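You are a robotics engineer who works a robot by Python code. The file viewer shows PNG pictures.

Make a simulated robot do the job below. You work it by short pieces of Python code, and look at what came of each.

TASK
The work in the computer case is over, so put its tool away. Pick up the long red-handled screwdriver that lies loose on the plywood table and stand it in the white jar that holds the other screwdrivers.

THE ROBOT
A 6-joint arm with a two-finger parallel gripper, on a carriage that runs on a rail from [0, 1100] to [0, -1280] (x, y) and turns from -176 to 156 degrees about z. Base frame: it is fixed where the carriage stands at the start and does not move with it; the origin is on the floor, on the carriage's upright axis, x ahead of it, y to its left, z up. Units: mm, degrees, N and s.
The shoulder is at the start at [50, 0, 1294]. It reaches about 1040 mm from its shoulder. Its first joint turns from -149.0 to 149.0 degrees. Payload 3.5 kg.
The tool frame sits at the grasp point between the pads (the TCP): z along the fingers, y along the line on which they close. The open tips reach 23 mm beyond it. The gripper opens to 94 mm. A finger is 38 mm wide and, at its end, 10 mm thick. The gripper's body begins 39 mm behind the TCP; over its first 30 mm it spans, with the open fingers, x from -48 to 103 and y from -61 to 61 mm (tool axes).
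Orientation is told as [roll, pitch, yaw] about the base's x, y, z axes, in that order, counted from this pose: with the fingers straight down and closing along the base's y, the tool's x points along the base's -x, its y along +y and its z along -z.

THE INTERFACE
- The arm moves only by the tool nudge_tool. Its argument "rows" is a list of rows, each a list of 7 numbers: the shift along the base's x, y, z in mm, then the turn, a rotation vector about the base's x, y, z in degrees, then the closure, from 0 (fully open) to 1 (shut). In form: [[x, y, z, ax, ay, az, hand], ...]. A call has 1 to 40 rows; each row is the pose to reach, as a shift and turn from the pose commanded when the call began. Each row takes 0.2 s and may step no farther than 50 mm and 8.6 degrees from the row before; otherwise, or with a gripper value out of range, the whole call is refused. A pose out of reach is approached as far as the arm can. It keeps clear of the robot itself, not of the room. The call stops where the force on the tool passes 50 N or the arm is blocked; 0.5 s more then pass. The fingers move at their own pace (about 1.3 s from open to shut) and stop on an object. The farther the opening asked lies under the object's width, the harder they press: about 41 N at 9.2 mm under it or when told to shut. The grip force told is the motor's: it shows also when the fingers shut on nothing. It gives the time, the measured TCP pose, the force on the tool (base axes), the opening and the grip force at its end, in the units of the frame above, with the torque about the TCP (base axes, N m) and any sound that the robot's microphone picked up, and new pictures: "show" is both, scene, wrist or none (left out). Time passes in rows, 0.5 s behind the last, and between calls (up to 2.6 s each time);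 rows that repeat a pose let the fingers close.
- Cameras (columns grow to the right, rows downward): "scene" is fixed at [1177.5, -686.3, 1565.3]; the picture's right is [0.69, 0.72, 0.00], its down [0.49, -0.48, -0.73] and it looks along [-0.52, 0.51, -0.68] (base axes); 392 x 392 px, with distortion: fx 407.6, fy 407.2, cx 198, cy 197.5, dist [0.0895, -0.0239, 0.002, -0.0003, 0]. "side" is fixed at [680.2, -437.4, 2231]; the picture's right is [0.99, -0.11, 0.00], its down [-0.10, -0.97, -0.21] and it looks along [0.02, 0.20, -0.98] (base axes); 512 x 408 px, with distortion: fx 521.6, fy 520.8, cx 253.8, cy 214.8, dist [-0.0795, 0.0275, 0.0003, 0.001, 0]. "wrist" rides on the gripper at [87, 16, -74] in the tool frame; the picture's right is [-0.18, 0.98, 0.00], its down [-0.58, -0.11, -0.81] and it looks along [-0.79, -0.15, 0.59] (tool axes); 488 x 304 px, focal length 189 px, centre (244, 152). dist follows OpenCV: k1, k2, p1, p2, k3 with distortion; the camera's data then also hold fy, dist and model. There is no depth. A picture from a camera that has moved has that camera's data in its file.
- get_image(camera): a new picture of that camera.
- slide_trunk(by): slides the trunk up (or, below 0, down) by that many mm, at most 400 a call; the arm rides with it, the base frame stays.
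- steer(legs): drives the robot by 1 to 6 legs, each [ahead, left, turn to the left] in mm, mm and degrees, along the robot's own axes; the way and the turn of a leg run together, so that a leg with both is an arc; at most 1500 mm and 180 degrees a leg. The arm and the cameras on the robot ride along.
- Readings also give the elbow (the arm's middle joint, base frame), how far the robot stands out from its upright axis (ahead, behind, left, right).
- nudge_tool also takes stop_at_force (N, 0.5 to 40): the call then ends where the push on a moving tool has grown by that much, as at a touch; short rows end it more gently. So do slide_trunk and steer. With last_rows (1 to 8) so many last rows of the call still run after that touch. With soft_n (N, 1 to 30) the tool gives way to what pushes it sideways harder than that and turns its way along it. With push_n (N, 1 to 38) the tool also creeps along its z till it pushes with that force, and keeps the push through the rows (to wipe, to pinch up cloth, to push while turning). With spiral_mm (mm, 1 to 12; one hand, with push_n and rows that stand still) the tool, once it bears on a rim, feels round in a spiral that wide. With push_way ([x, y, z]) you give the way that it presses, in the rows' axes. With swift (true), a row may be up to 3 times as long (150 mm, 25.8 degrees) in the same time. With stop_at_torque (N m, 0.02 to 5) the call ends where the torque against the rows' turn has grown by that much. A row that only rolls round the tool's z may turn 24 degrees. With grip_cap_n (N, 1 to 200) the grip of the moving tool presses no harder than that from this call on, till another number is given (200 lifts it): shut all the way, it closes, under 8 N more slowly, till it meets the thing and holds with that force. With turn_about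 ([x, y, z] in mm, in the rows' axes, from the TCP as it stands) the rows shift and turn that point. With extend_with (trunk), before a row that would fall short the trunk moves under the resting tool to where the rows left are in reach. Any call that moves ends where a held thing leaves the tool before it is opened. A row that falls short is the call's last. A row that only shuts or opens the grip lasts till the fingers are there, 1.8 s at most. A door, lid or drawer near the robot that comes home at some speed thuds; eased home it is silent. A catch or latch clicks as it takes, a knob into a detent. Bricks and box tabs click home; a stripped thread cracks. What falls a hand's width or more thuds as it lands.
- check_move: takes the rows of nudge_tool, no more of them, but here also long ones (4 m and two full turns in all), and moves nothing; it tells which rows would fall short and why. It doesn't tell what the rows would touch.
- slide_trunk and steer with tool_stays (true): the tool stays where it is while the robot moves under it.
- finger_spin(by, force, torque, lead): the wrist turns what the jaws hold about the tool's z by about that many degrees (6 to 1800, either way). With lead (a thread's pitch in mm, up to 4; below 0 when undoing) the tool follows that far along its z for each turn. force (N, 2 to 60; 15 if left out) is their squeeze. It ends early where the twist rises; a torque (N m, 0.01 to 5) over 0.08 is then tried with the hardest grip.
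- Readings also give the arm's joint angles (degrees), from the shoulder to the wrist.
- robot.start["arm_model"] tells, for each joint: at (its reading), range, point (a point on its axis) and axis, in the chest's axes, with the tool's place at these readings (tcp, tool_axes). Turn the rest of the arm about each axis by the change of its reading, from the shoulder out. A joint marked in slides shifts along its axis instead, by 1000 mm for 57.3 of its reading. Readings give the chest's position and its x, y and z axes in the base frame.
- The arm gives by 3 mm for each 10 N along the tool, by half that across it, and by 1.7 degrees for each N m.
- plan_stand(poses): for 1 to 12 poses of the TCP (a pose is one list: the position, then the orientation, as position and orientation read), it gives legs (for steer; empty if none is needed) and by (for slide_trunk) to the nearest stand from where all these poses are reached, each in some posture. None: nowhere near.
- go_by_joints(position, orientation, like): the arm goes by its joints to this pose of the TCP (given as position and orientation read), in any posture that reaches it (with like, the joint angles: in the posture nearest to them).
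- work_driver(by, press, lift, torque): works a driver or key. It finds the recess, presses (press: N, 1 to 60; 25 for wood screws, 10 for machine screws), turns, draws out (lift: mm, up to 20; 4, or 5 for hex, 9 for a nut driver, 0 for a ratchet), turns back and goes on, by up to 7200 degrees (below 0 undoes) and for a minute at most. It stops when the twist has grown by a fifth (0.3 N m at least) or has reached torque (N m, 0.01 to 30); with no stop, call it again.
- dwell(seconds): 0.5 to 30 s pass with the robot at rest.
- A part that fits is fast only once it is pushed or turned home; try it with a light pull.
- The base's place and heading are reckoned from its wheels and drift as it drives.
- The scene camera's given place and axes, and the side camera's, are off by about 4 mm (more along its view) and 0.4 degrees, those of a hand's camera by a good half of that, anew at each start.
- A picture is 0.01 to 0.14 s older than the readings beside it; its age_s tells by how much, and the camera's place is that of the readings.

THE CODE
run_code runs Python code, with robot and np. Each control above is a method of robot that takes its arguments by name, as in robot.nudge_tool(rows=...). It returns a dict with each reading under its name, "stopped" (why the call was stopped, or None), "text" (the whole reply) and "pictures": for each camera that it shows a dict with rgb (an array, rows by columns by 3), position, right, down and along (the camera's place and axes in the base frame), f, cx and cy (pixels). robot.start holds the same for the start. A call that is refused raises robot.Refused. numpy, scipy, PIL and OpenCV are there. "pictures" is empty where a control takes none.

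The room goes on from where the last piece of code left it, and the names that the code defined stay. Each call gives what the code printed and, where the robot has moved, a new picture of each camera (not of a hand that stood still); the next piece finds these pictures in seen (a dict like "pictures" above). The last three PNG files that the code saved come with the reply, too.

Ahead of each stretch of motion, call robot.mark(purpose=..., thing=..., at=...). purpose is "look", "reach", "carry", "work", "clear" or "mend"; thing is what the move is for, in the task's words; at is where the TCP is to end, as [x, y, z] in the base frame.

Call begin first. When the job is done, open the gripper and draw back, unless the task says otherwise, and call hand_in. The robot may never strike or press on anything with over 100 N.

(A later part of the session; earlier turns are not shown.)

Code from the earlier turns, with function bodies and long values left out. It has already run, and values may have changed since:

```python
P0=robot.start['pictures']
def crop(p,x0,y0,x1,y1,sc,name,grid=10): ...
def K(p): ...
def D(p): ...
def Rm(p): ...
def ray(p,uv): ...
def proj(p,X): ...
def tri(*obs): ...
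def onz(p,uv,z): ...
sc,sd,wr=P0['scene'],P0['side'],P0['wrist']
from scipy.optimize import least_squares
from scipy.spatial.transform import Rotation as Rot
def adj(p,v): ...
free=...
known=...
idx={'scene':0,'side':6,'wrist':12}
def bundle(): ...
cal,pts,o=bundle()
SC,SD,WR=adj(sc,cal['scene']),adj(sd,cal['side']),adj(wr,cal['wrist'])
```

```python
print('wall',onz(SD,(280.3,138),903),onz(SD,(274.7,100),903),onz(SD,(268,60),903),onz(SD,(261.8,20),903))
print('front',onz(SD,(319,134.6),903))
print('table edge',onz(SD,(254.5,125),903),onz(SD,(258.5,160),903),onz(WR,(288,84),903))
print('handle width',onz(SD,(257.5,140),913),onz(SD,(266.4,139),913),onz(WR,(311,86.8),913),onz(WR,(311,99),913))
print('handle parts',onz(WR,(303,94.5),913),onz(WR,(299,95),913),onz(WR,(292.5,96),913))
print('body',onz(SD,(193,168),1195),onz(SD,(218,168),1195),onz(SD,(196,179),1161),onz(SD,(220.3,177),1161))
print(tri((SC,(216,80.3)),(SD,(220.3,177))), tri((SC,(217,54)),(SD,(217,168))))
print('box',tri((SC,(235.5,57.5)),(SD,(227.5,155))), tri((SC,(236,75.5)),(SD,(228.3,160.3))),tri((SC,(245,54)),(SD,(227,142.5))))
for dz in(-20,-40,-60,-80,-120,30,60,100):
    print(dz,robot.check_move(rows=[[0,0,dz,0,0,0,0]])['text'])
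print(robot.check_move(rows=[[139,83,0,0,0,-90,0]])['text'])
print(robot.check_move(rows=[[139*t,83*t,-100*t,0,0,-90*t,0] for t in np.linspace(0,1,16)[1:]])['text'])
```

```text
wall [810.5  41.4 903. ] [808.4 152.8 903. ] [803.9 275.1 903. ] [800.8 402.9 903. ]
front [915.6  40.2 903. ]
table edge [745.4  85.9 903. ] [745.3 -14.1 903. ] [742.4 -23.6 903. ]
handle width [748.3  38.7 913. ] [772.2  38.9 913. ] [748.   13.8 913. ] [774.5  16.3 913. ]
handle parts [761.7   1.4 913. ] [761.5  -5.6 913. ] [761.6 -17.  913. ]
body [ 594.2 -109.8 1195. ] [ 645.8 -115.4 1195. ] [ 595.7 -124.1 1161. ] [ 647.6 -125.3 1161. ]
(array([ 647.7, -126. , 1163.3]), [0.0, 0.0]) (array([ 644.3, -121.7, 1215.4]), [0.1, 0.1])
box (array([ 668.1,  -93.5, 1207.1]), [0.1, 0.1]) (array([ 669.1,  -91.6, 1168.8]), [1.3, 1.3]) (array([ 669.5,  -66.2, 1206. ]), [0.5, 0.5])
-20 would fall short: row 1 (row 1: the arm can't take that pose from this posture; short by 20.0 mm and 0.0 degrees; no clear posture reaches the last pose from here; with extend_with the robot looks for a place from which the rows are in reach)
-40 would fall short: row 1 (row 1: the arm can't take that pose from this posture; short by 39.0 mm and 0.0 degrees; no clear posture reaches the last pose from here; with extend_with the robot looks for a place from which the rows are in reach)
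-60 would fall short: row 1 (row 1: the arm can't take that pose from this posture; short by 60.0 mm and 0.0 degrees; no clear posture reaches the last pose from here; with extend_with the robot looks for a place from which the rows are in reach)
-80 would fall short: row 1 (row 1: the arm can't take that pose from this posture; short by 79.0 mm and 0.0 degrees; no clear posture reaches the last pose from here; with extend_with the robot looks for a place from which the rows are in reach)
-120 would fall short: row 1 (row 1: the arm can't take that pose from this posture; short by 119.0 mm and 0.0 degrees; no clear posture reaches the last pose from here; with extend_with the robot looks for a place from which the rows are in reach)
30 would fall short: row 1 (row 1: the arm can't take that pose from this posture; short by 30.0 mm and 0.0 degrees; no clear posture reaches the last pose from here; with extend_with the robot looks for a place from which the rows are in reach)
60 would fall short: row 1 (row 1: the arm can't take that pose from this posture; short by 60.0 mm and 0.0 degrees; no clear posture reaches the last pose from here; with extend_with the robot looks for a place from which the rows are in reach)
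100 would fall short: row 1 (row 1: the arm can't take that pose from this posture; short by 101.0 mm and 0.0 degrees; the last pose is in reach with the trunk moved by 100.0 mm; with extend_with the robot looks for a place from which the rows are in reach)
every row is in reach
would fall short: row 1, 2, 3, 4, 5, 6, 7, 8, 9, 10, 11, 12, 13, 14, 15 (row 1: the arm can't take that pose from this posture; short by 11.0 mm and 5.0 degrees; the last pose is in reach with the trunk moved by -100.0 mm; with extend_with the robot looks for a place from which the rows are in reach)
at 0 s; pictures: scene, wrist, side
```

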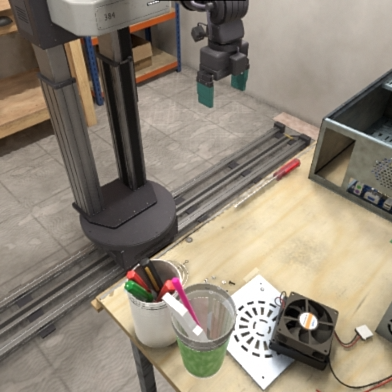

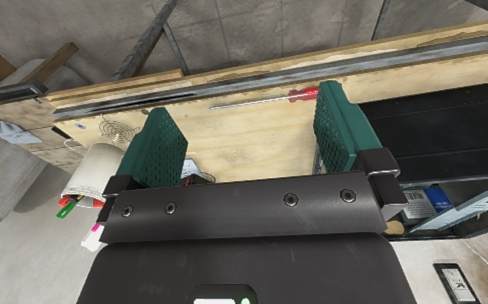

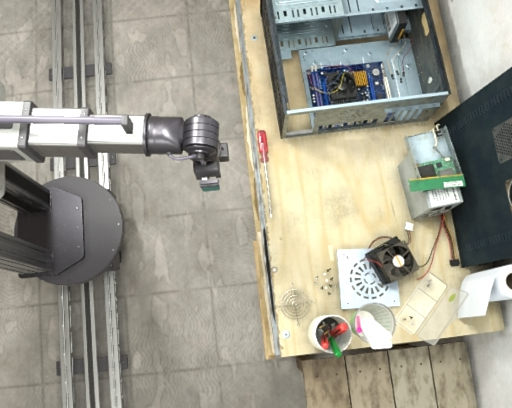

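```python
def avg(cam,n=6):
    ps=[]
    for i in range(n):
        r=robot.get_image(camera=cam); ps.append(r['pictures'][cam])
    q=dict(ps[-1]); q['rgb']=np.mean([p['rgb'] for p in ps],0).round().astype(np.uint8); return adj(q,cal[cam])
A_sd,A_sc,A_wr=avg('side'),avg('scene'),avg('wrist',3)
def gam(p,g):
    q=dict(p); q['rgb']=(255*(p['rgb']/255.)**g).astype(np.uint8); return q
crop(gam(A_sd,.7),305,308,360,363,18,'a.png',5)
crop(gam(A_sc,.7),118,250,188,315,15,'b.png',5)
print(tri((SC,(144,261.5)),(WR,(72,199.5))),proj(SD,tri((SC,(144,261.5)),(WR,(72,199.5)))[0]))
```

```text
(array([ 829.6, -471. , 1046.2]), [0.2, 0.2]) [[319.4 331.4]]
at 0 s; pictures: a.png, b.png
```

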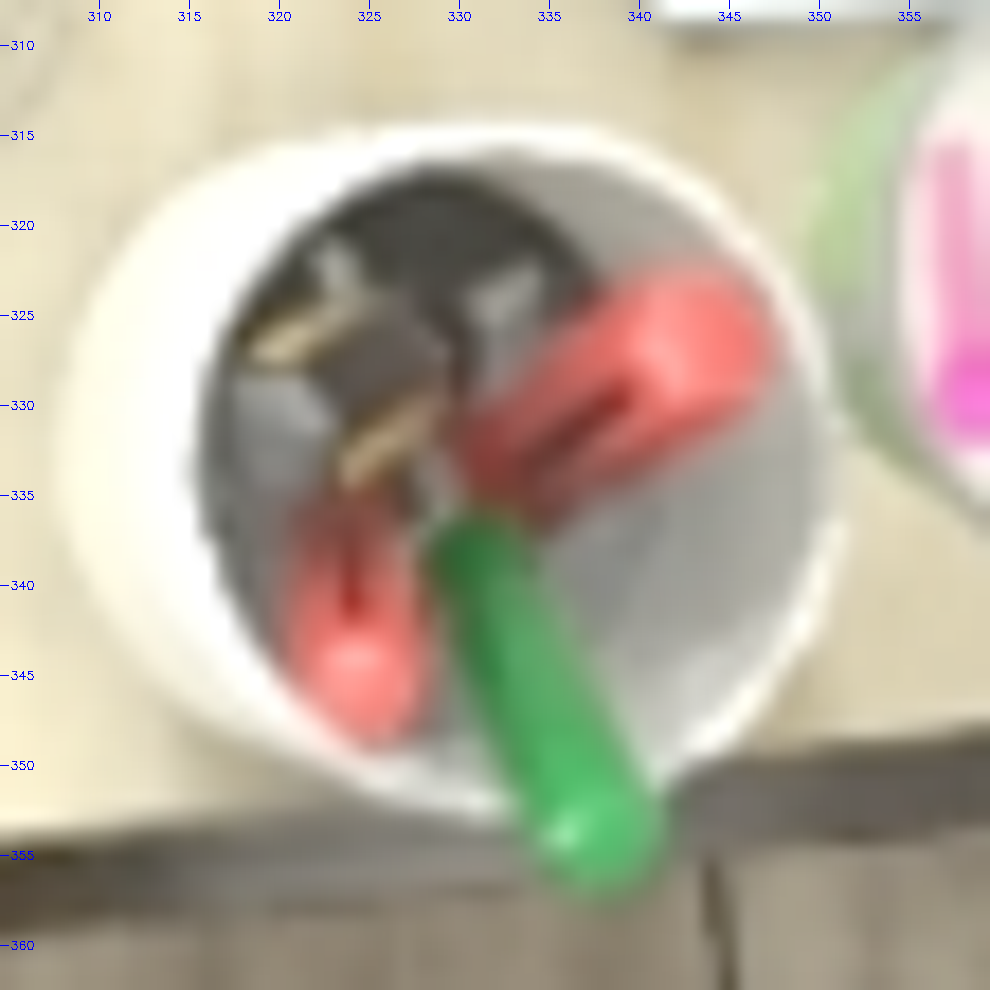

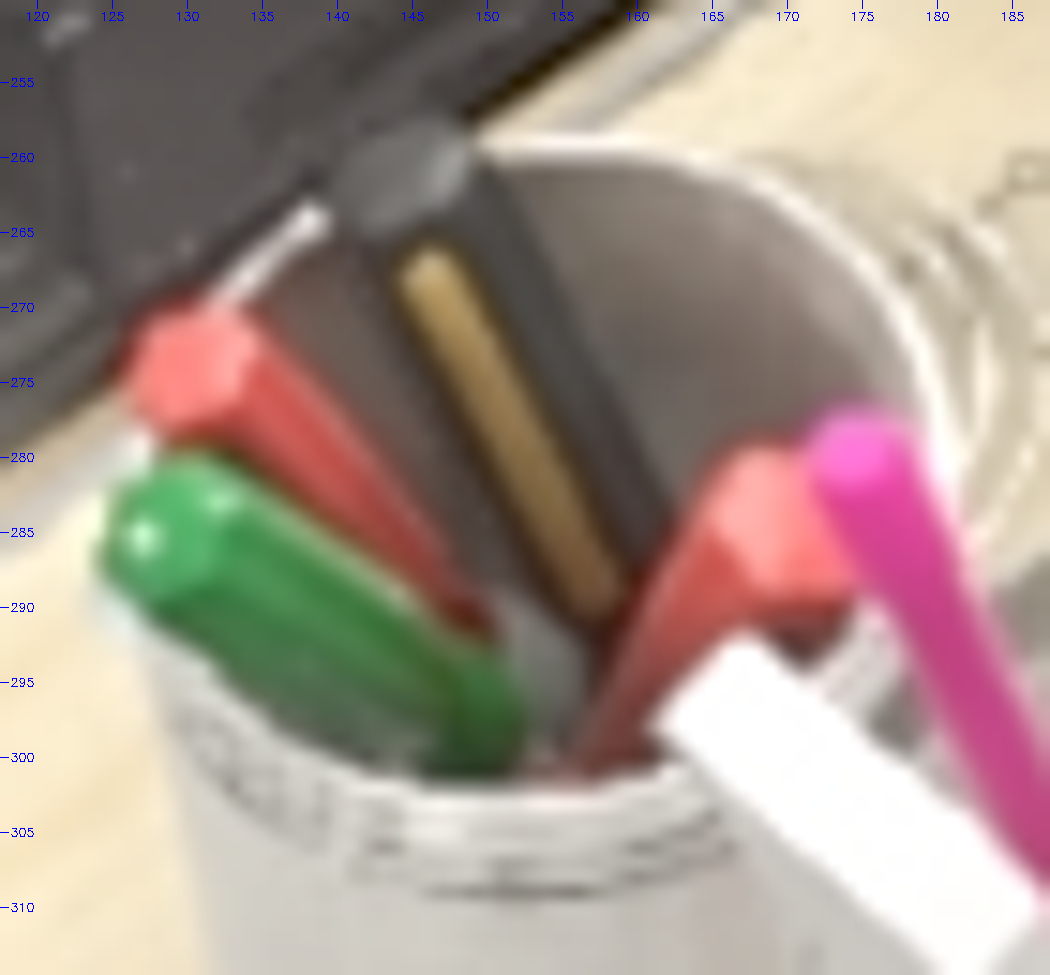

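```python
def line3(obs):
    ns=[];ds=[]
    for p,a,b in obs:
        o,d1=ray(p,a);_,d2=ray(p,b);n=np.cross(d1,d2);n/=np.linalg.norm(n);ns.append(n);ds.append(n@o)
    ns=np.array(ns);ds=np.array(ds)
    return lambda z: np.r_[np.linalg.lstsq(ns[:,:2],ds-ns[:,2]*z,rcond=None)[0],z]
L={'green':line3([(SC,(128.7,285.5),(149.5,298)),(SD,(338,353.5),(323,322))]),
'red1':line3([(SC,(130.2,274.3),(147,291.5)),(SD,(324.7,345.5),(323.7,336))]),
'black':line3([(SC,(144,261.3),(159.5,289)),(SD,(319.4,331.3),(333.7,323))]),
'red2':line3([(SC,(169.8,284.3),(162,300)),(SD,(343.3,326.5),(332,334))])}
for n,f in L.items(): print(n,[f(z) for z in (1060,1035,1000,970,940,908)])
print(onz(SD,(323,321.5),908),onz(SD,(334,323),908))
print(tri((SC,(151,298.5)),(SD,(330.5,338))),tri((SC,(148.5,292.5)),(SD,(323.7,336))),tri((SC,(161,292)),(SD,(327.5,326.5))))
rimsd=[(333,315.3),(351,333),(333,352.8),(315,333),(346,320.5),(346,346.5),(320.3,346.5),(320.5,320)]
rimsc=[(155,259.3),(170,264),(179,276),(155,303),(140,299.5),(135,267),(174,294)]
def rres(x):
    return [np.linalg.norm(onz(p,uv,x[2])[:2]-x[:2])-x[3] for p,l in((SD,rimsd),(SC,rimsc)) for uv in l]
o=least_squares(rres,[861,-478,1034,41]);print(o.x,o.fun)
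print('white',tri((SC,(166,296)),(SD,(373,346)),(WR,(82,243))),tri((SC,(197,330)),(SD,(388,334))))
print('floor edge',[onz(SD,uv,907) for uv in[(328.5,317),(334,319),(337.5,323.5)]])
```

```text
green [array([ 860.9, -518.9, 1060. ]), array([ 860.3, -507.2, 1035. ]), array([ 859.4, -490.8, 1000. ]), array([ 858.6, -476.8,  970. ]), array([ 857.8, -462.7,  940. ]), array([ 857. , -447.8,  908. ])]
red1 [array([ 835.3, -506.1, 1060. ]), array([ 838.8, -497.6, 1035. ]), array([ 843.8, -485.7, 1000. ]), array([ 848. , -475.4,  970. ]), array([ 852.3, -465.2,  940. ]), array([ 856.8, -454.3,  908. ])]
black [array([ 823.1, -472.4, 1060. ]), array([ 834.3, -469.7, 1035. ]), array([ 850.1, -465.9, 1000. ]), array([ 863.6, -462.6,  970. ]), array([ 877.1, -459.3,  940. ]), array([ 891.6, -455.8,  908. ])]
red2 [array([ 890.8, -461.6, 1060. ]), array([ 884.7, -467.3, 1035. ]), array([ 876.2, -475.3, 1000. ]), array([ 868.9, -482.2,  970. ]), array([ 861.6, -489. ,  940. ]), array([ 853.8, -496.3,  908. ])]
[ 858.9 -451.8  908. ] [ 885.8 -458.6  908. ]
(array([ 860.3, -489. ,  995.5]), [1.5, 1.5]) (array([ 845.8, -483. ,  990.2]), [1.4, 1.4]) (array([ 857.3, -464.1,  984.9]), [0.5, 0.5])
[ 860.8 -479.3 1036.3   40.5] [-0.1 -0.   2.1  0.4  1.  -0.1  0.7  0.4 -0.2 -1.2 -0.1 -0.2 -2.9 -0.7
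  1. ]
white (array([ 931.5, -511.8, 1106.1]), [2.3, 0.9, 1.5]) (array([ 977.4, -495. , 1059.5]), [1.7, 1.7])
floor edge [array([ 874.3, -442.4,  907. ]), array([ 887.3, -448.8,  907. ]), array([ 894.5, -460.8,  907. ])]
at 0 s; pictures: none, as the robot has not moved
```

```python
JC=np.array([861,-479.3]);JR=38.5;JZ=1036
caps=[((861,-522,1066),(860,-489,995),8),((860,-489,995),(858,-450,908),3),
((836.5,-502,1050),(845.5,-483,990),9),((845.5,-483,990),(857,-454,908),3),
((829.6,-471,1046),(857,-464,982),11),((857,-464,982),(887,-458,908),3),
((885,-466,1038),(868,-483,970),11),((868,-483,970),(850,-498,908),3)]
def clear(tip,rimp):
    t=np.linspace(0,1.15,40)[:,None];a=np.r_[tip,908];b=np.r_[rimp,JZ];X=a+t*(b-a)
    c=JR-max(np.linalg.norm(tip-JC),np.linalg.norm(rimp-JC))
    for p,q,r in caps:
        p=np.array(p,float);q=np.array(q,float);u=np.clip((X-p)@(q-p)/((q-p)@(q-p)),0,1)
        c=min(c,np.linalg.norm(X-p-u[:,None]*(q-p),axis=1).min()-r)
    return c-2.7
xs=np.arange(825,900,4);print('     ',' '.join(f'{x:4d}' for x in xs))
for y in np.arange(-443,-519,-4): print(y,' ',' '.join(f'{clear(np.array([x,y]),np.array([x,y])):4.0f}' for x in xs))
for ang in range(0,360,20):
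    rp=JC+27*np.array([np.cos(np.radians(ang)),np.sin(np.radians(ang))])
    out=[]
    for back in (0,15,30,45):
        u=(rp-JC)/27;v=np.array([-u[1],u[0]])
        b=max((clear(rp-u*back+v*s,rp),s) for s in range(-30,31,3));out.append((round(float(b[0]),1),b[1]))
    print(ang,rp,out)
```

```text
825  829  833  837  841  845  849  853  857  861  865  869  873  877  881  885  889  893  897
-443    -15  -13  -10   -8   -6   -4   -2   -1   -1   -1   -1   -1   -2   -4   -6   -8  -10  -13  -15
-447    -13  -10   -7   -4   -2   -0    1    0   -3   -1    2    3    1   -0   -2   -4   -7  -10  -13
-451    -10   -7   -4   -1    1    2    1   -1   -4   -3    1    4    4    3    1   -1   -4   -7  -10
-455     -8   -4   -1   -0   -1   -2   -3   -4   -5   -4   -2    1    0   -1   -2   -3   -2   -4   -8
-459     -6   -2   -3   -4   -5   -6   -7   -8   -9   -7   -4   -3   -4   -5   -6   -7   -5   -3   -6
-463     -4   -6   -7   -8   -9  -10  -11  -12  -12   -9   -6   -4   -3   -6   -9  -10   -8   -5   -4
-467     -7  -10  -11  -12  -13  -14  -13  -12  -11   -8   -5   -3   -6   -9  -12  -13   -9   -5   -2
-471     -9  -12  -13  -12  -11  -10   -9   -8   -7   -6   -3   -6   -9  -12  -13  -10   -7   -4   -1
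-475     -7   -9   -9   -8   -7   -6   -5   -4   -3   -4   -6   -9  -12  -13  -10   -7   -5   -2   -0
-479     -4   -6   -5   -4   -6   -8   -6   -3   -3   -5   -9  -12  -13  -10   -7   -4   -2    1   -0
-483     -1   -2   -1   -4   -8  -11   -8   -4   -4   -7  -10  -13  -10   -7   -4   -2    1    4   -0
-487     -1    2   -2   -6   -9  -10   -7   -3   -7   -8   -8   -9   -7   -5   -2    1    4    3   -1
-491     -2   -0   -4   -7  -11   -9   -5   -4   -8  -10   -6   -5   -4   -2    1    4    5    2   -2
-495     -3   -2   -6   -9  -11   -7   -3   -5   -7  -10   -6   -2   -1    1    4    7    4    0   -3
-499     -5   -4   -7  -11   -9   -5   -4   -3   -7  -10   -6   -2    2    5    7    5    2   -2   -5
-503     -7   -4   -8  -10   -7   -4   -1   -3   -7  -10   -6   -2    2    6    5    2   -1   -4   -7
-507    -10   -7   -5   -6   -5   -2    1   -3   -7  -10   -6   -2    2    4    2   -1   -4   -7  -10
-511    -12   -9   -6   -4   -2    0    1   -3   -7  -10   -6   -2    2    0   -2   -4   -6   -9  -12
-515    -15  -12  -10   -7   -5   -3   -2   -3   -7  -10   -6   -2   -2   -3   -5   -7  -10  -12  -15
0 [ 888.  -479.3] [(-0.6, -21), (-0.6, -27), (-1.2, -30), (-2.0, -30)]
20 [ 886.4 -470.1] [(-9.7, -9), (-9.7, -15), (-9.7, -18), (-9.7, -21)]
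40 [ 881.7 -461.9] [(-8.4, -12), (-8.4, -9), (-8.4, -6), (-8.4, -3)]
60 [ 874.5 -455.9] [(0.8, 6), (0.3, -6), (-1.4, -3), (-3.9, 3)]
80 [ 865.7 -452.7] [(1.9, -6), (3.8, -24), (-0.6, -18), (-4.8, 0)]
100 [ 856.3 -452.7] [(1.3, -21), (-1.8, -30), (0.0, -30), (-3.2, -30)]
120 [ 847.5 -455.9] [(-0.6, -24), (-3.7, -30), (-5.4, -30), (-3.4, -30)]
140 [ 840.3 -461.9] [(-4.6, -30), (-6.0, -30), (-9.8, -30), (-8.1, -30)]
160 [ 835.6 -470.1] [(-12.4, 30), (-12.2, 30), (-12.0, 30), (-12.0, 30)]
180 [ 834.  -479.3] [(-4.3, -12), (-4.3, -12), (-4.3, -12), (-4.4, -12)]
200 [ 835.6 -488.5] [(-2.5, -27), (-2.5, -30), (-2.9, -30), (-3.8, -24)]
220 [ 840.3 -496.7] [(-9.8, 30), (-9.8, 24), (-9.8, 6), (-9.8, -30)]
240 [ 847.5 -502.7] [(-1.4, -3), (-1.4, -3), (-1.4, -3), (-3.3, -9)]
260 [ 856.3 -505.9] [(-6.0, -18), (-6.0, -18), (-6.0, -18), (-6.0, -15)]
280 [ 865.7 -505.9] [(-5.2, 12), (-5.2, 12), (-5.5, 24), (-7.1, 0)]
300 [ 874.5 -502.7] [(4.1, 15), (1.9, 30), (-2.1, -12), (-5.4, -9)]
320 [ 881.7 -496.7] [(6.6, -9), (4.4, -27), (0.7, -27), (-3.5, -18)]
340 [ 886.4 -488.5] [(5.1, -12), (3.5, -30), (1.0, -30), (-1.0, -30)]
at 0 s; pictures: none, as the robot has not moved
```

```python
R0=np.diag([-1.,1,-1])
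def toolR(o): return Rot.from_euler('xyz',o,degrees=True).as_matrix()@R0
def ease(n,a=.25):
    t=np.linspace(0,1,400);v=np.clip(np.minimum(t,1-t)/a,0,1);v=np.sin(v*np.pi/2);s=np.cumsum(v);s=(s-s[0])/(s[-1]-s[0])
    return np.interp(np.arange(1,n+1)/n,t,s)
def rv(v): return Rot.from_rotvec(np.radians(v)).as_matrix()
def rows_from(poses,p0,Ra):
    return [[*map(float,p-p0),*map(float,np.degrees(Rot.from_matrix(R@Ra.T).as_rotvec())),float(g)] for p,R,g in poses]
def level_path(p0,Ra,xy,Rb,g0,g1,n):
    w0=p0-172*Ra[:,2]; w1=np.r_[np.array(xy)-172*Rb[:2,2],w0[2]]
    d=np.degrees(Rot.from_matrix(Rb@Ra.T).as_rotvec());out=[]
    for s in ease(n):
        R=rv(d*s)@Ra; out.append((w0+(w1-w0)*s+172*R[:,2],R,g0+(g1-g0)*s))
    return out
p0=np.array(robot.start['position']);Ra=toolR(robot.start['orientation'])
Rg=rv([0,-7,0])@rv([0,0,-90])@R0
path=level_path(p0,Ra,[758.5,24],Rg,0,.5,15)
rows=rows_from(path,p0,Ra)
c=robot.check_move(rows=rows)['text'];print(c,path[-1][0])
if 'every row' in c:
    robot.mark(purpose='reach',thing='long red-handled screwdriver',at=[758.5,24,930])
    r=robot.nudge_tool(rows=rows);print(r['text'])
```

```text
every row is in reach [ 758.5   24.  1123.4]
t: 3.4
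position: [758.6, 23.3, 1122.6]
orientation: [7.0, 0.3, -90.3]
ft_force: [0.0, 1.1, 0.7]
torque: [0.01, 0.0, 0.02]
gripper_width: 46.9
grasp_force: 0.1
joint angles: [-1.9, 0.0, 8.3, 8.3, -0.1, -83.0, 92.1]
elbow: [641.2, 21.4, 1294.7]
joints allow a turn about the tool's z of: [80.0, -260.0]
trunk travel left (down, up): [-819.0, 151.0]
robot x, y, heading: [-0.9, 1.3, 0.0]
stands out: [802.0, 218.0, 1310.0, 1490.0]
chest position: [-0.1, -0.8, 1291.9]
chest axes: [[1.0, 0.0, 0.0], [0.0, 1.0, 0.0001], [0.0, -0.0001, 1.0]]
at 3 s; pictures: scene, wrist, side
```

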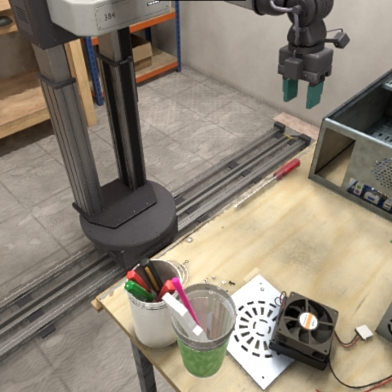

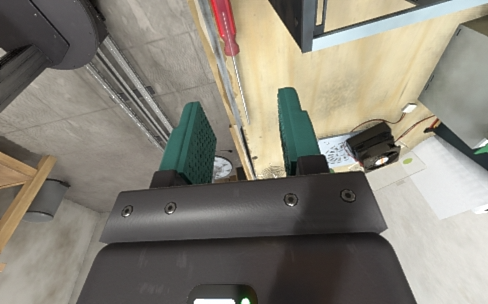

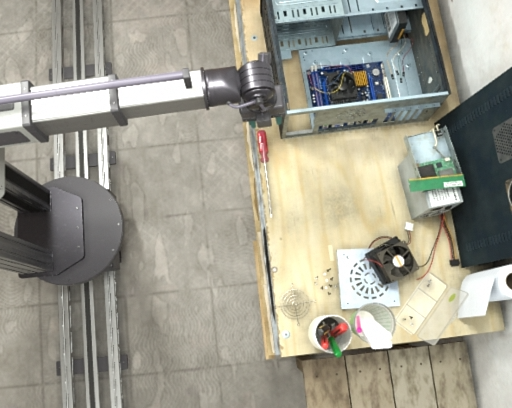

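```python
P1=dict(seen);r1=r
w1=P1['wrist'];W1=adj(w1,cal['wrist'])
print({k:v for k,v in w1.items() if k!='rgb'})
for n in('tip','neck','butt','ccb','cct','screw','spot'): print(n,proj(W1,pts[n]))
crop(w1,185,0,335,175,7,'a.png')
crop(P1['scene'],265,15,360,125,10,'b.png')
crop(P1['side'],225,45,305,145,10,'c.png')
Rn=toolR(r['orientation']);pn=np.array(r['position'])
for t in([0,-28.5,23],[0,28.5,23],[-19,-28.5,23],[-19,28.5,23],[0,33.5,23],[0,-23.5,23],[-27,49,-39],[27,49,-39],[-27,-49,-39]):
    X=pn+Rn@t;print(t,X,proj(SC,X),proj(SD,X),proj(W1,X))
```

```text
{'position': array([ 766.3,  109.4, 1198.7]), 'right': array([ 1. , -0.2,  0.1]), 'down': array([-0.2, -0.6,  0.8]), 'along': array([-0.1, -0.8, -0.6]), 'f': 189.4, 'cx': 244.0, 'cy': 152.0, 'age_s': 0.04}
tip [[249.8 124.9]]
neck [[233.8  54.5]]
butt [[214.4 -27.4]]
ccb [[262.1 -13.6]]
cct [[311.2  46. ]]
screw [[255.3 157.8]]
spot [[261.1 136.8]]
[0, -28.5, 23] [ 733.1   23.6 1096.3] [[289.9  98.6]] [[252.6 119.6]] [[202.4 119.1]]
[0, 28.5, 23] [ 789.7   23.2 1103.2] [[312.  105.3]] [[277.  116.1]] [[285.5 107.6]]
[-19, -28.5, 23] [ 733.     4.6 1096.2] [[284.5 101.8]] [[253.4 127.2]] [[211.1 136.7]]
[-19, 28.5, 23] [ 789.6    4.2 1103.1] [[306.6 108.7]] [[277.9 123.8]] [[285.7 127.5]]
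[0, 33.5, 23] [ 794.7   23.2 1103.9] [[314. 106.]] [[279.1 115.8]] [[293.4 106.5]]
[0, -23.5, 23] [ 738.1   23.5 1096.9] [[291.7  99.2]] [[254.7 119.3]] [[209.3 118.1]]
[-27, 49, -39] [ 802.3   -4.2 1167.1] [[315.6  84.1]] [[285.6 115.8]] [[337.7 214.1]]
[27, 49, -39] [ 802.6   49.8 1167.4] [[331.4  74.7]] [[282.8  93.1]] [[372.3 161.4]]
[-27, -49, -39] [ 705.1   -3.6 1155.2] [[275.6  73.4]] [[241.3 122.1]] [[173.9 223.2]]
at 3 s; pictures: a.png, b.png, c.png
```

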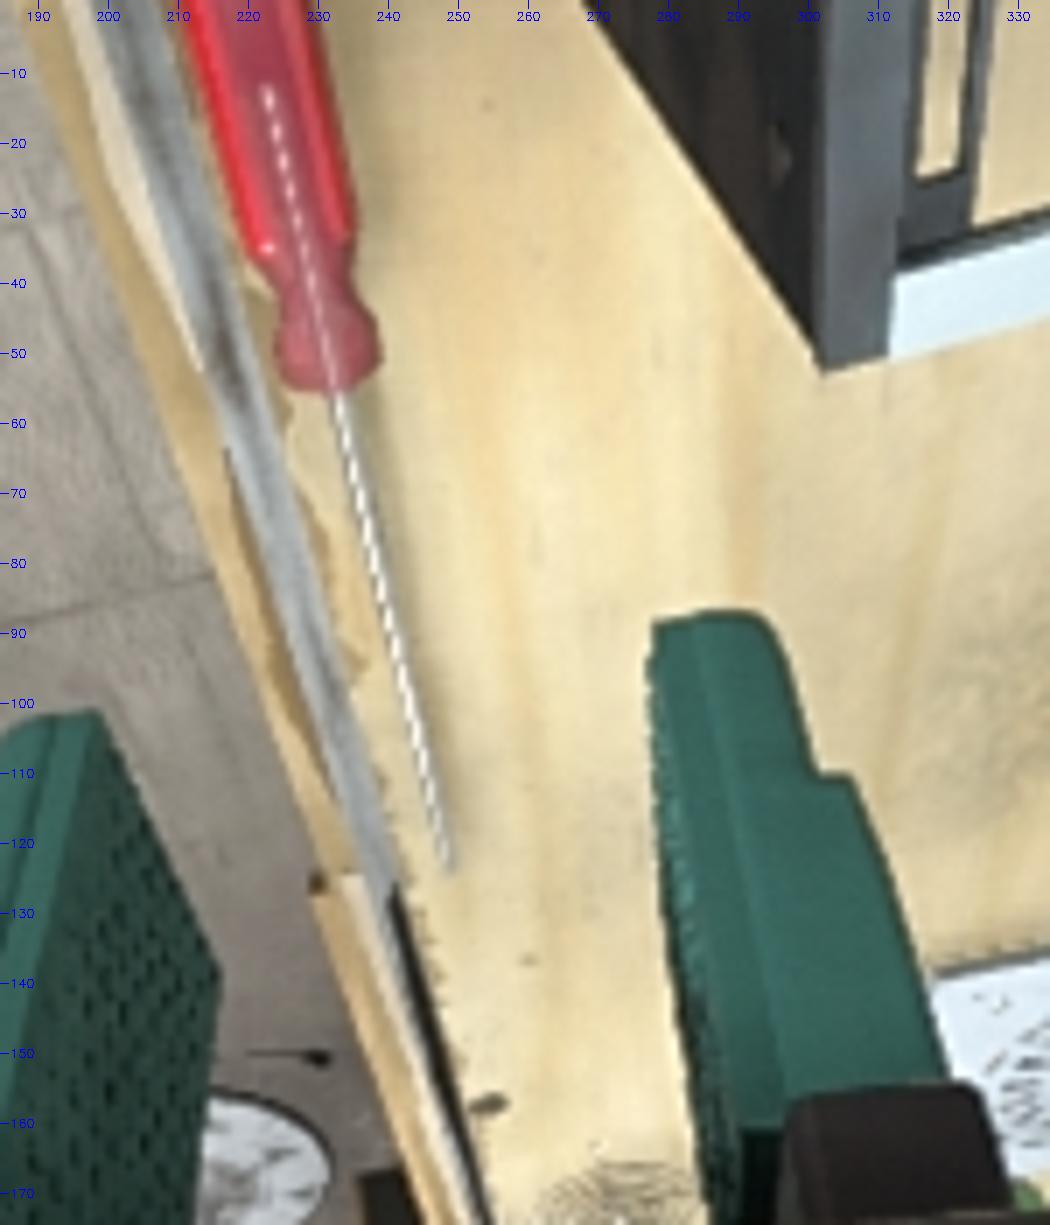

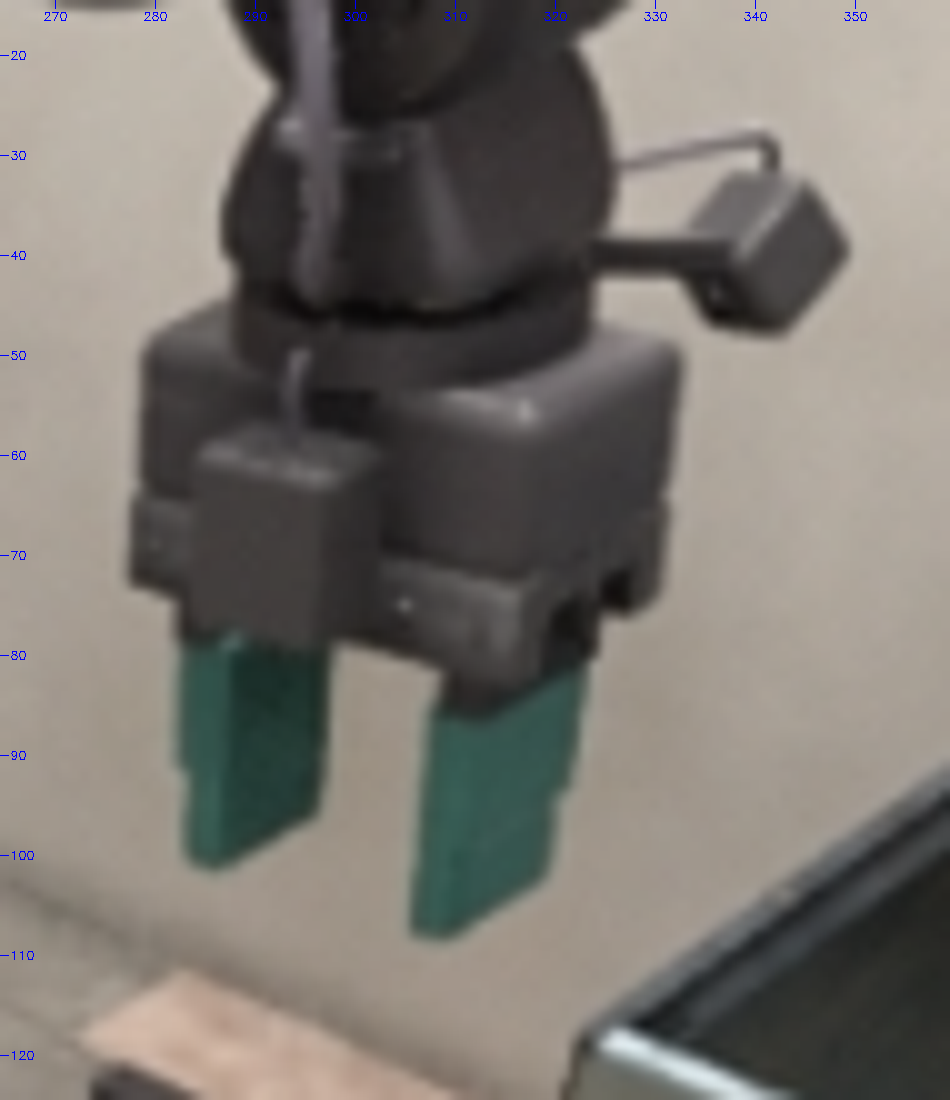

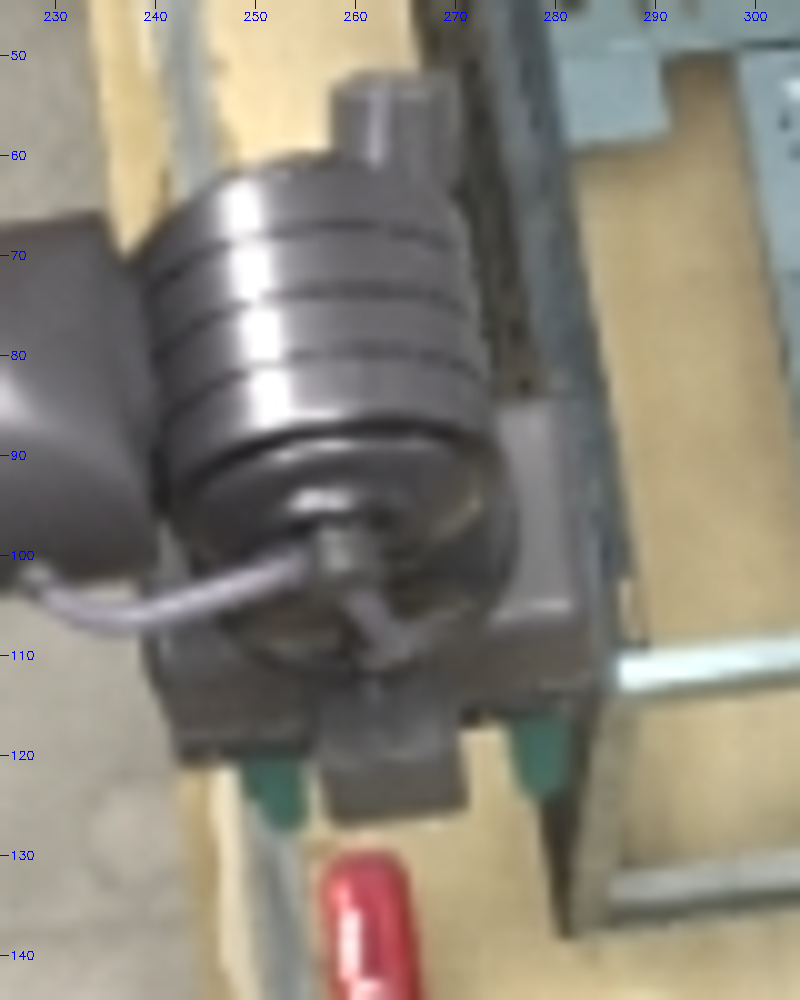

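```python
free['tip'].append(('wrist',w1,(248.8,124.5)));free['neck'].append(('wrist',w1,(232.7,54.7)))
free['screw'].append(('wrist',w1,(254.3,157.3)));free['spot'].append(('wrist',w1,(260.2,136.6)))
free['black']=[free['black'][0],free['black'][2]]
free['cct']=[('scene',sc,(322.5,118.7)),('wrist',w1,(302,53))]
free['cct2']=[('scene',sc,(324.3,119.5)),('side',sd,(286.5,113.2)),('wrist',w1,(311.6,50.7))]
free['collar']=[('wrist',w1,(231.4,49.5)),('wrist',wr,(292.5,95.6)),('side',sd,(264.2,159))]
known+= [('side',sd,pn+Rn@[-19,-28.5,23],(253,127)),('side',sd,pn+Rn@[-19,28.5,23],(278.4,123.7)),
('scene',sc,pn+Rn@[-19,-28.5,23],(285,101.3)),('scene',sc,pn+Rn@[-19,28.5,23],(307.5,108.3))]
cal,pts,o=bundle()
np.set_printoptions(precision=2,suppress=True);print(cal);np.set_printoptions(precision=1,suppress=True)
[print(n,v) for n,v in pts.items()];print(np.abs(o.fun).max())
SC,SD,WR,W1=adj(sc,cal['scene']),adj(sd,cal['side']),adj(wr,cal['wrist']),adj(w1,cal['wrist'])
print('handle',[onz(W1,uv,914) for uv in[(215.5,20),(233.6,18),(211.3,1),(230.2,0)]])
print('wall top',onz(W1,(302,53),pts['cct'][2]),onz(W1,(302.3,2),pts['cct'][2]))
def lineY(obs,y):
    ns=[];ds=[]
    for p,a,b in obs:
        o,d1=ray(p,a);_,d2=ray(p,b);n=np.cross(d1,d2);n/=np.linalg.norm(n);ns.append(n);ds.append(n@o)
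    ns=np.array(ns);return np.linalg.lstsq(ns[:,[0,2]],np.array(ds)-ns[:,1]*y,rcond=None)[0]
print('rail outer',lineY([(W1,(198,0),(229,100)),(WR,(205,90),(320,71.5))],10))
print('table edge',lineY([(W1,(208.5,0),(234.5,100)),(WR,(205,100),(320,80.5))],10))
```

```text
{'scene': array([-0.53,  1.  ,  3.64,  0.2 ,  0.11, -0.1 ]), 'side': array([ 1.09,  0.03,  1.99, -0.03, -0.23, -0.02]), 'wrist': array([ 0.77, -0.92, -0.15, -0.04, -0.14, -0.08])}
tip [ 759.2 -172.2  912.7]
neck [759.7 -23.5 913.7]
butt [759.3  65.8 912.4]
ccb [811.5  40.8 903.2]
cct [ 810.    40.3 1071.7]
screw [ 753.2 -306.8  902.9]
spot [ 778.4 -229.8  901.7]
plate [ 917.1 -274.7  913.2]
rim [ 860.7 -477.8 1034.5]
green [ 860.5 -521.4 1065.8]
red1 [ 835.8 -501.2 1050. ]
black [ 828.7 -470.2 1045.5]
red2 [ 884.4 -465.4 1037.8]
pink [ 909.3 -475.6 1084. ]
cct2 [ 816.2   40.5 1072.3]
collar [759.6 -16.  913.4]
0.8831640578161645
handle [array([748.5,  24.2, 914. ]), array([771.6,  21.2, 914. ]), array([749.5,  44. , 914. ]), array([771.8,  40. , 914. ])]
wall top [ 810.    40.3 1071.7] [ 808.5   69.2 1071.7]
rail outer [732.4 895.3]
table edge [745.2 902.7]
at 3 s; pictures: none, as the robot has not moved
```

```python
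robot.mark(purpose='reach',thing='long red-handled screwdriver',at=[758.5,23.5,929])
r=robot.slide_trunk(by=-165);print(r['text'])
```

```text
t: 5.8
position: [759.4, 23.4, 959.1]
orientation: [7.0, 0.3, -90.1]
ft_force: [-0.2, -0.5, 1.5]
torque: [0.01, -0.02, 0.01]
gripper_width: 46.9
grasp_force: 0.2
joint angles: [-1.9, 0.0, 8.3, 8.3, -0.1, -83.0, 92.0]
elbow: [637.3, 19.4, 1127.7]
trunk travel left (down, up): [-654.0, 316.0]
robot x, y, heading: [-0.9, 1.3, 0.0]
stands out: [802.0, 219.0, 1310.0, 1490.0]
chest position: [0.3, 0.2, 1128.3]
chest axes: [[1.0, 0.0, 0.0001], [0.0, 1.0, 0.0], [-0.0001, 0.0, 1.0]]
at 6 s; pictures: scene, wrist, side
```

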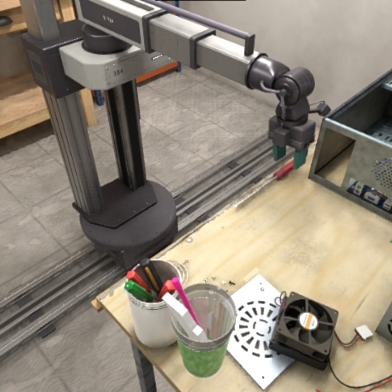

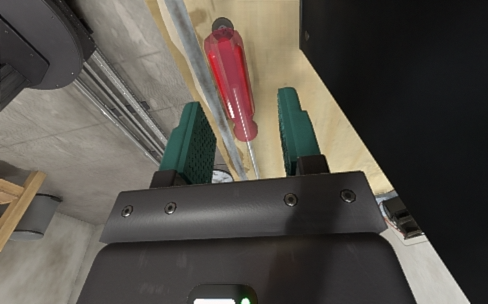

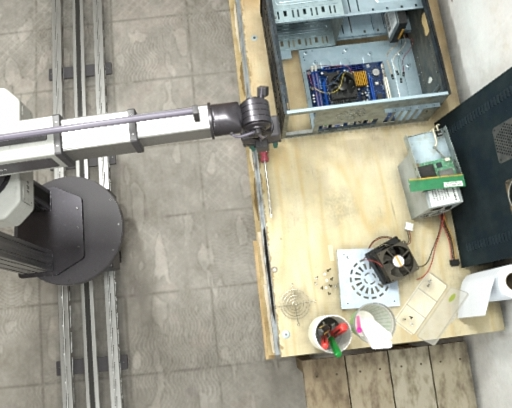

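```python
P2=dict(seen);w2=P2['wrist'];W2=adj(w2,cal['wrist'])
for n in('tip','neck','collar','butt','ccb'): print(n,proj(W2,pts[n]))
crop(w2,170,5,320,190,6,'a.png')
print(tri((W2,(245.5,130.5)),(W1,(231.4,49.5)),(WR,(292.5,95.6))))
print(tri((W2,(299,48)),(SC,(308,177.8)),(SD,(280.5,138))))
```

```text
tip [[263.6 198.4]]
neck [[248.3 138.6]]
collar [[246.8 133.2]]
butt [[221.7  39.3]]
ccb [[303.2  52.6]]
(array([759.6, -15.7, 911.9]), [1.5, 0.9, 0.9])
(array([810. ,  42.9, 900.2]), [0.7, 0.5, 0.9])
at 6 s; pictures: a.png
```

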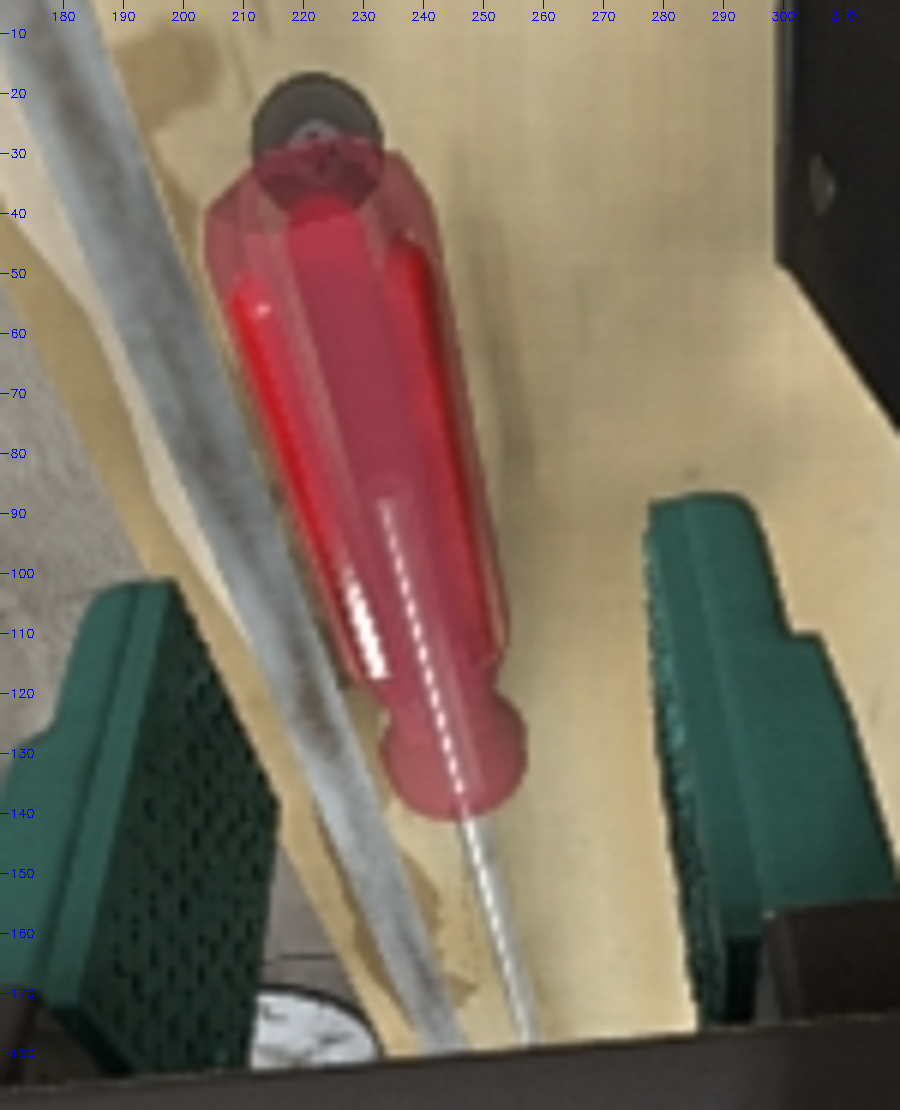

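```python
robot.mark(purpose='reach',thing='long red-handled screwdriver',at=[759,23.5,927.5])
r=robot.slide_trunk(by=-32,stop_at_force=5);print(r['text'])
if not r['stopped'] and abs(r['position'][2]-927.5)<2:
    r=robot.nudge_tool(rows=[[0,0,0,0,0,0,1]],grip_cap_n=35);print(r['text'])
```

```text
t: 8.3
position: [759.7, 23.9, 924.5]
orientation: [7.0, 0.3, -90.1]
ft_force: [-0.1, -0.2, 0.1]
torque: [0.0, 0.0, 0.03]
gripper_width: 46.9
grasp_force: 0.2
joint angles: [-1.9, 0.0, 8.3, 8.3, -0.1, -83.0, 92.0]
elbow: [637.8, 22.4, 1096.2]
trunk travel left (down, up): [-622.0, 348.0]
robot x, y, heading: [-0.9, 1.3, 0.0]
stands out: [802.0, 219.0, 1310.0, 1490.0]
chest position: [-0.1, -0.8, 1097.1]
chest axes: [[1.0, 0.0, 0.0], [0.0, 1.0, 0.0], [0.0, 0.0, 1.0]]
at 8 s; pictures: scene, wrist, side
```

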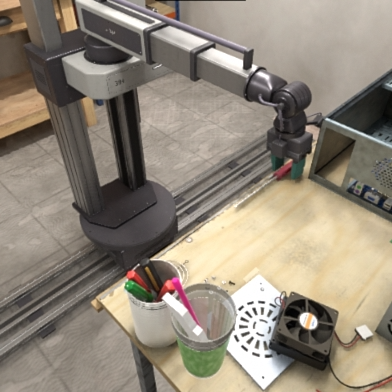

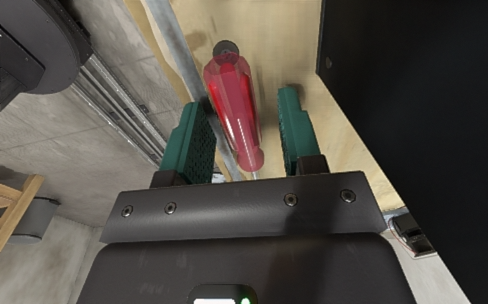

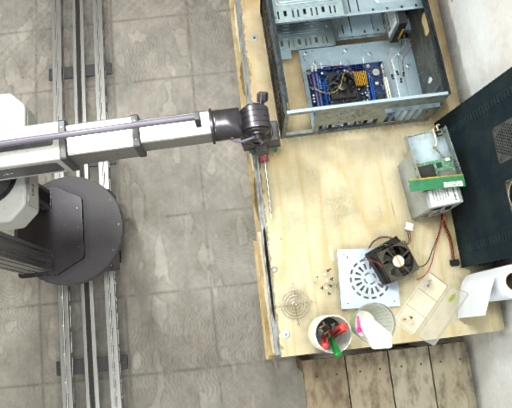

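```python
P3=dict(seen);w3=P3['wrist'];W3=adj(w3,cal['wrist']);r3=r
print(w3['position'],w2['position'])
for n in('neck','collar','butt','ccb'): print(n,proj(W3,pts[n]))
crop(gam(w3,.75),170,20,330,190,6,'a.png')
```

```text
[ 765.2  111.3 1001.1] [ 765.5  112.  1033.5]
neck [[253.5 166.3]]
collar [[252.  161.3]]
butt [[225.2  66.2]]
ccb [[320.8  76.9]]
at 8 s; pictures: a.png
```

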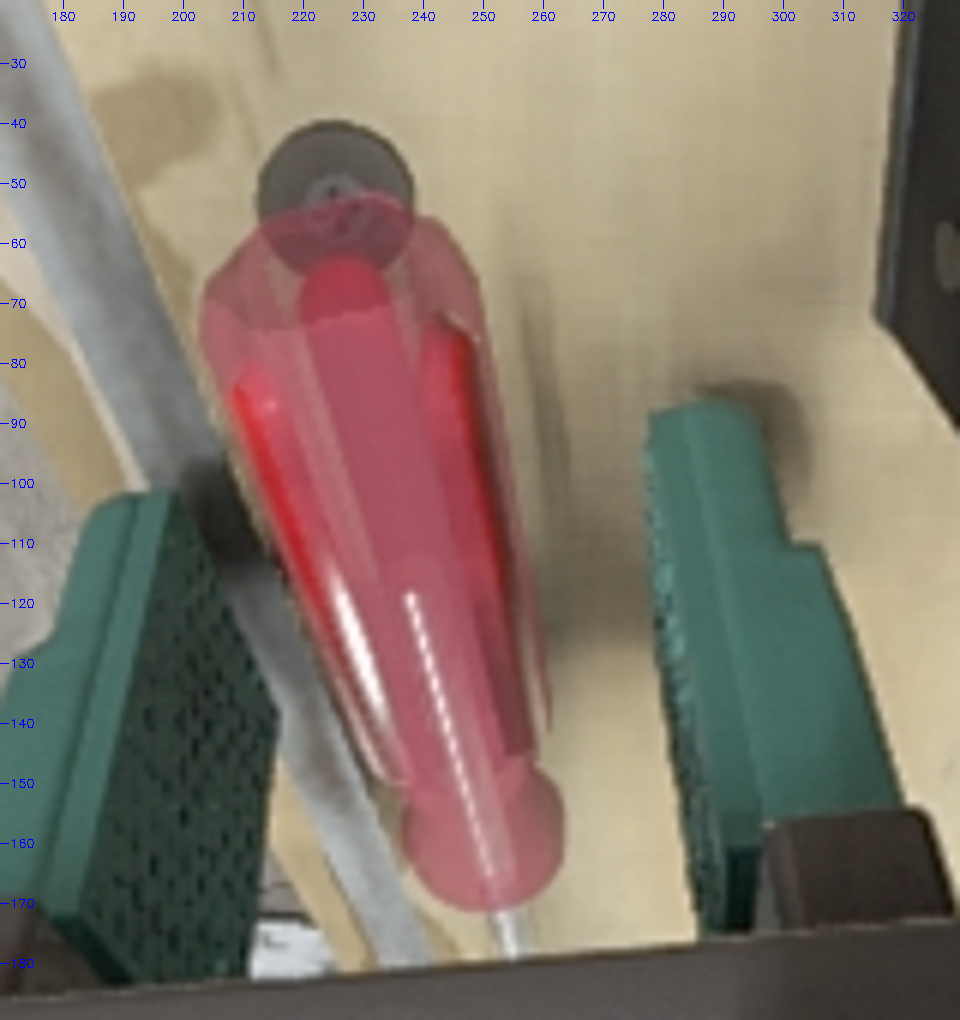

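```python
Wa=dict(W3);Wb=dict(W3);Wb['position']=W3['position']+[0,0,32.]
for a,b in[((225.4,52.4),(222.3,28)),((315.6,73),(299,48.3)),((225,39.4),(222,16.4)),((205.7,38.5),(205.5,16.5)),((191.5,53),(193.3,28.3))]:
    print(tri((Wa,a),(Wb,b)),tri((W3,a),(W2,b)))
Rn=toolR(r3['orientation']);pn=w3['position']-Rn@[87,16,-74];print('tcp from cam',pn)
for t in([19,-23.45,23],[19,23.45,23],[-19,-23.45,23],[0,-15,23],[0,-11,23]):
    X=pn+Rn@t;print(t,X,proj(W3,X))
```

```text
(array([760.4,  66.9, 901.2]), [0.0, 0.0]) (array([760.9,  69.6, 907.1]), [0.1, 0.1])
(array([808.2,  43.8, 902.6]), [0.1, 0.1]) (array([808.1,  44.6, 903.5]), [0.2, 0.2])
(array([761.8,  72.5, 900.1]), [0.1, 0.1]) (array([762.2,  75.2, 907.2]), [0.2, 0.2])
(array([751.9,  72.7, 893.9]), [0.1, 0.1]) (array([753. ,  75.7, 901.9]), [0.1, 0.1])
(array([743.4,  70.1, 899.5]), [0.2, 0.2]) (array([744.7,  72.7, 905.8]), [0.2, 0.2])
tcp from cam [758.2  24.7 925.2]
[19, -23.45, 23] [737.7  43.9 899.7] [[199.5  97.5]]
[19, 23.45, 23] [784.3  43.8 905.4] [[276.   85.4]]
[-19, -23.45, 23] [737.7   5.9 899.5] [[217.5 137. ]]
[0, -15, 23] [746.1  24.9 900.6] [[221.2 117.9]]
[0, -11, 23] [750.1  24.8 901.1] [[226.8 117.1]]
at 8 s; pictures: none, as the robot has not moved
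```

```python
r=robot.slide_trunk(by=2.5);print(r['position'],r['stopped'])
r=robot.nudge_tool(rows=[[0,0,0,0,0,0,1]],grip_cap_n=35);print(r['text'])
```

```text
[759.2, 23.9, 928.3] None
t: 10.2
position: [758.2, 23.4, 928.8]
orientation: [7.0, 0.3, -90.1]
ft_force: [-0.1, 0.3, 0.2]
mean force: [-0.22, -0.06, -0.01]
torque: [-0.02, -0.04, -0.01]
gripper_width: 22.7
grasp_force: 31.2
joint angles: [-1.9, 0.0, 8.3, 8.3, -0.1, -83.0, 92.0]
elbow: [638.1, 18.1, 1100.3]
joints allow a turn about the tool's z of: [80.0, -260.0]
trunk travel left (down, up): [-624.0, 346.0]
robot x, y, heading: [-0.9, 1.3, 0.0]
stands out: [802.0, 218.0, 1310.0, 1490.0]
chest position: [-1.3, 0.4, 1100.4]
chest axes: [[1.0, 0.0, 0.0], [0.0, 1.0, 0.0], [0.0, 0.0, 1.0]]
at 10 s; pictures: scene, wrist, side
```

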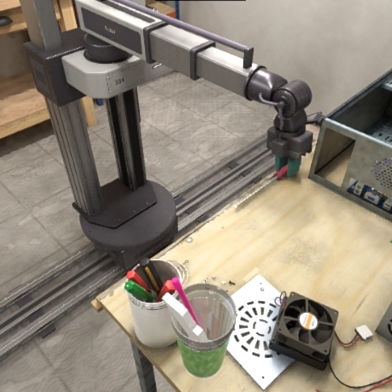

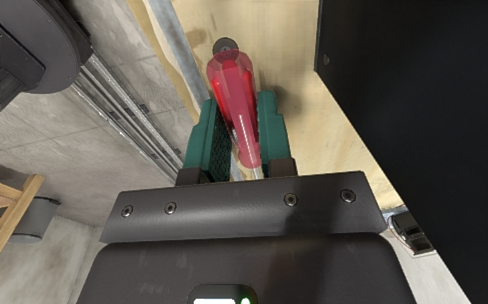

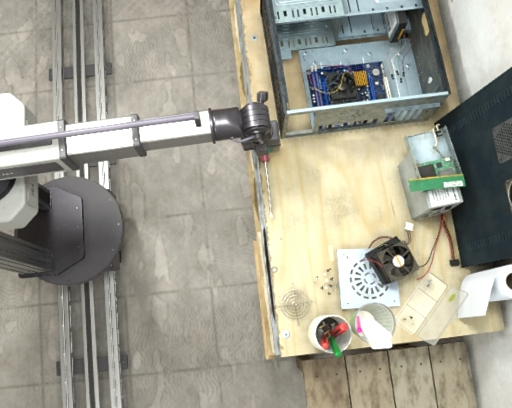

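```python
P4=dict(seen);r4=r
robot.mark(purpose='carry',thing='long red-handled screwdriver',at=[759,23.5,1089])
r=robot.slide_trunk(by=160);print(r['text'])
```

```text
t: 12.4
position: [758.4, 25.1, 1088.9]
orientation: [7.0, 0.3, -90.1]
ft_force: [0.6, 0.6, -0.2]
torque: [0.0, 0.03, 0.0]
gripper_width: 22.7
grasp_force: 31.9
joint angles: [-1.9, 0.0, 8.3, 8.3, -0.1, -83.0, 92.0]
elbow: [639.8, 19.6, 1257.6]
trunk travel left (down, up): [-784.0, 186.0]
robot x, y, heading: [-0.9, 1.3, 0.0]
stands out: [802.0, 218.0, 1310.0, 1490.0]
chest position: [0.0, 1.0, 1260.2]
chest axes: [[1.0, 0.0, 0.0], [0.0, 1.0, 0.0], [0.0, 0.0, 1.0]]
at 12 s; pictures: scene, wrist, side
```

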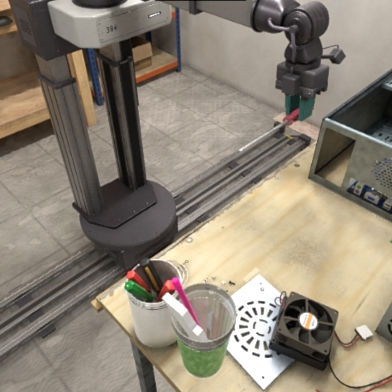

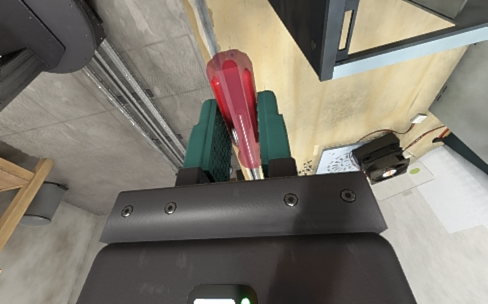

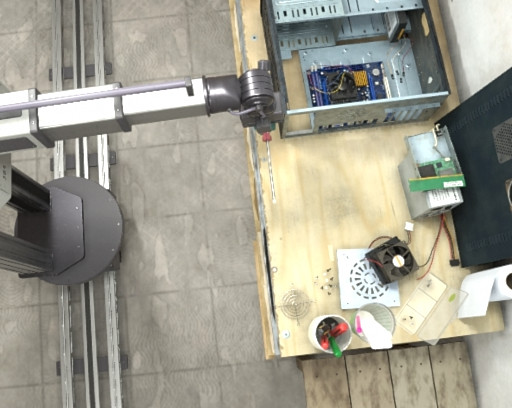

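```python
P5=dict(seen);r5=r
crop(P5['scene'],230,90,320,160,10,'a.png')
crop(P5['side'],245,115,295,215,10,'b.png')
Rn=toolR(r['orientation']);pn=np.array([758.8,24,1088.9])
tipT=Rn.T@(pts['tip']-[758.8,24,928.9]);print(tipT)
X=pn+Rn@tipT;print(X,proj(SC,X),proj(SD,X))
```

```text
[-196.3   -1.1   15.2]
[ 759.2 -172.2 1072.7] [[238.8 149.5]] [[273.3 202.4]]
at 12 s; pictures: a.png, b.png
```

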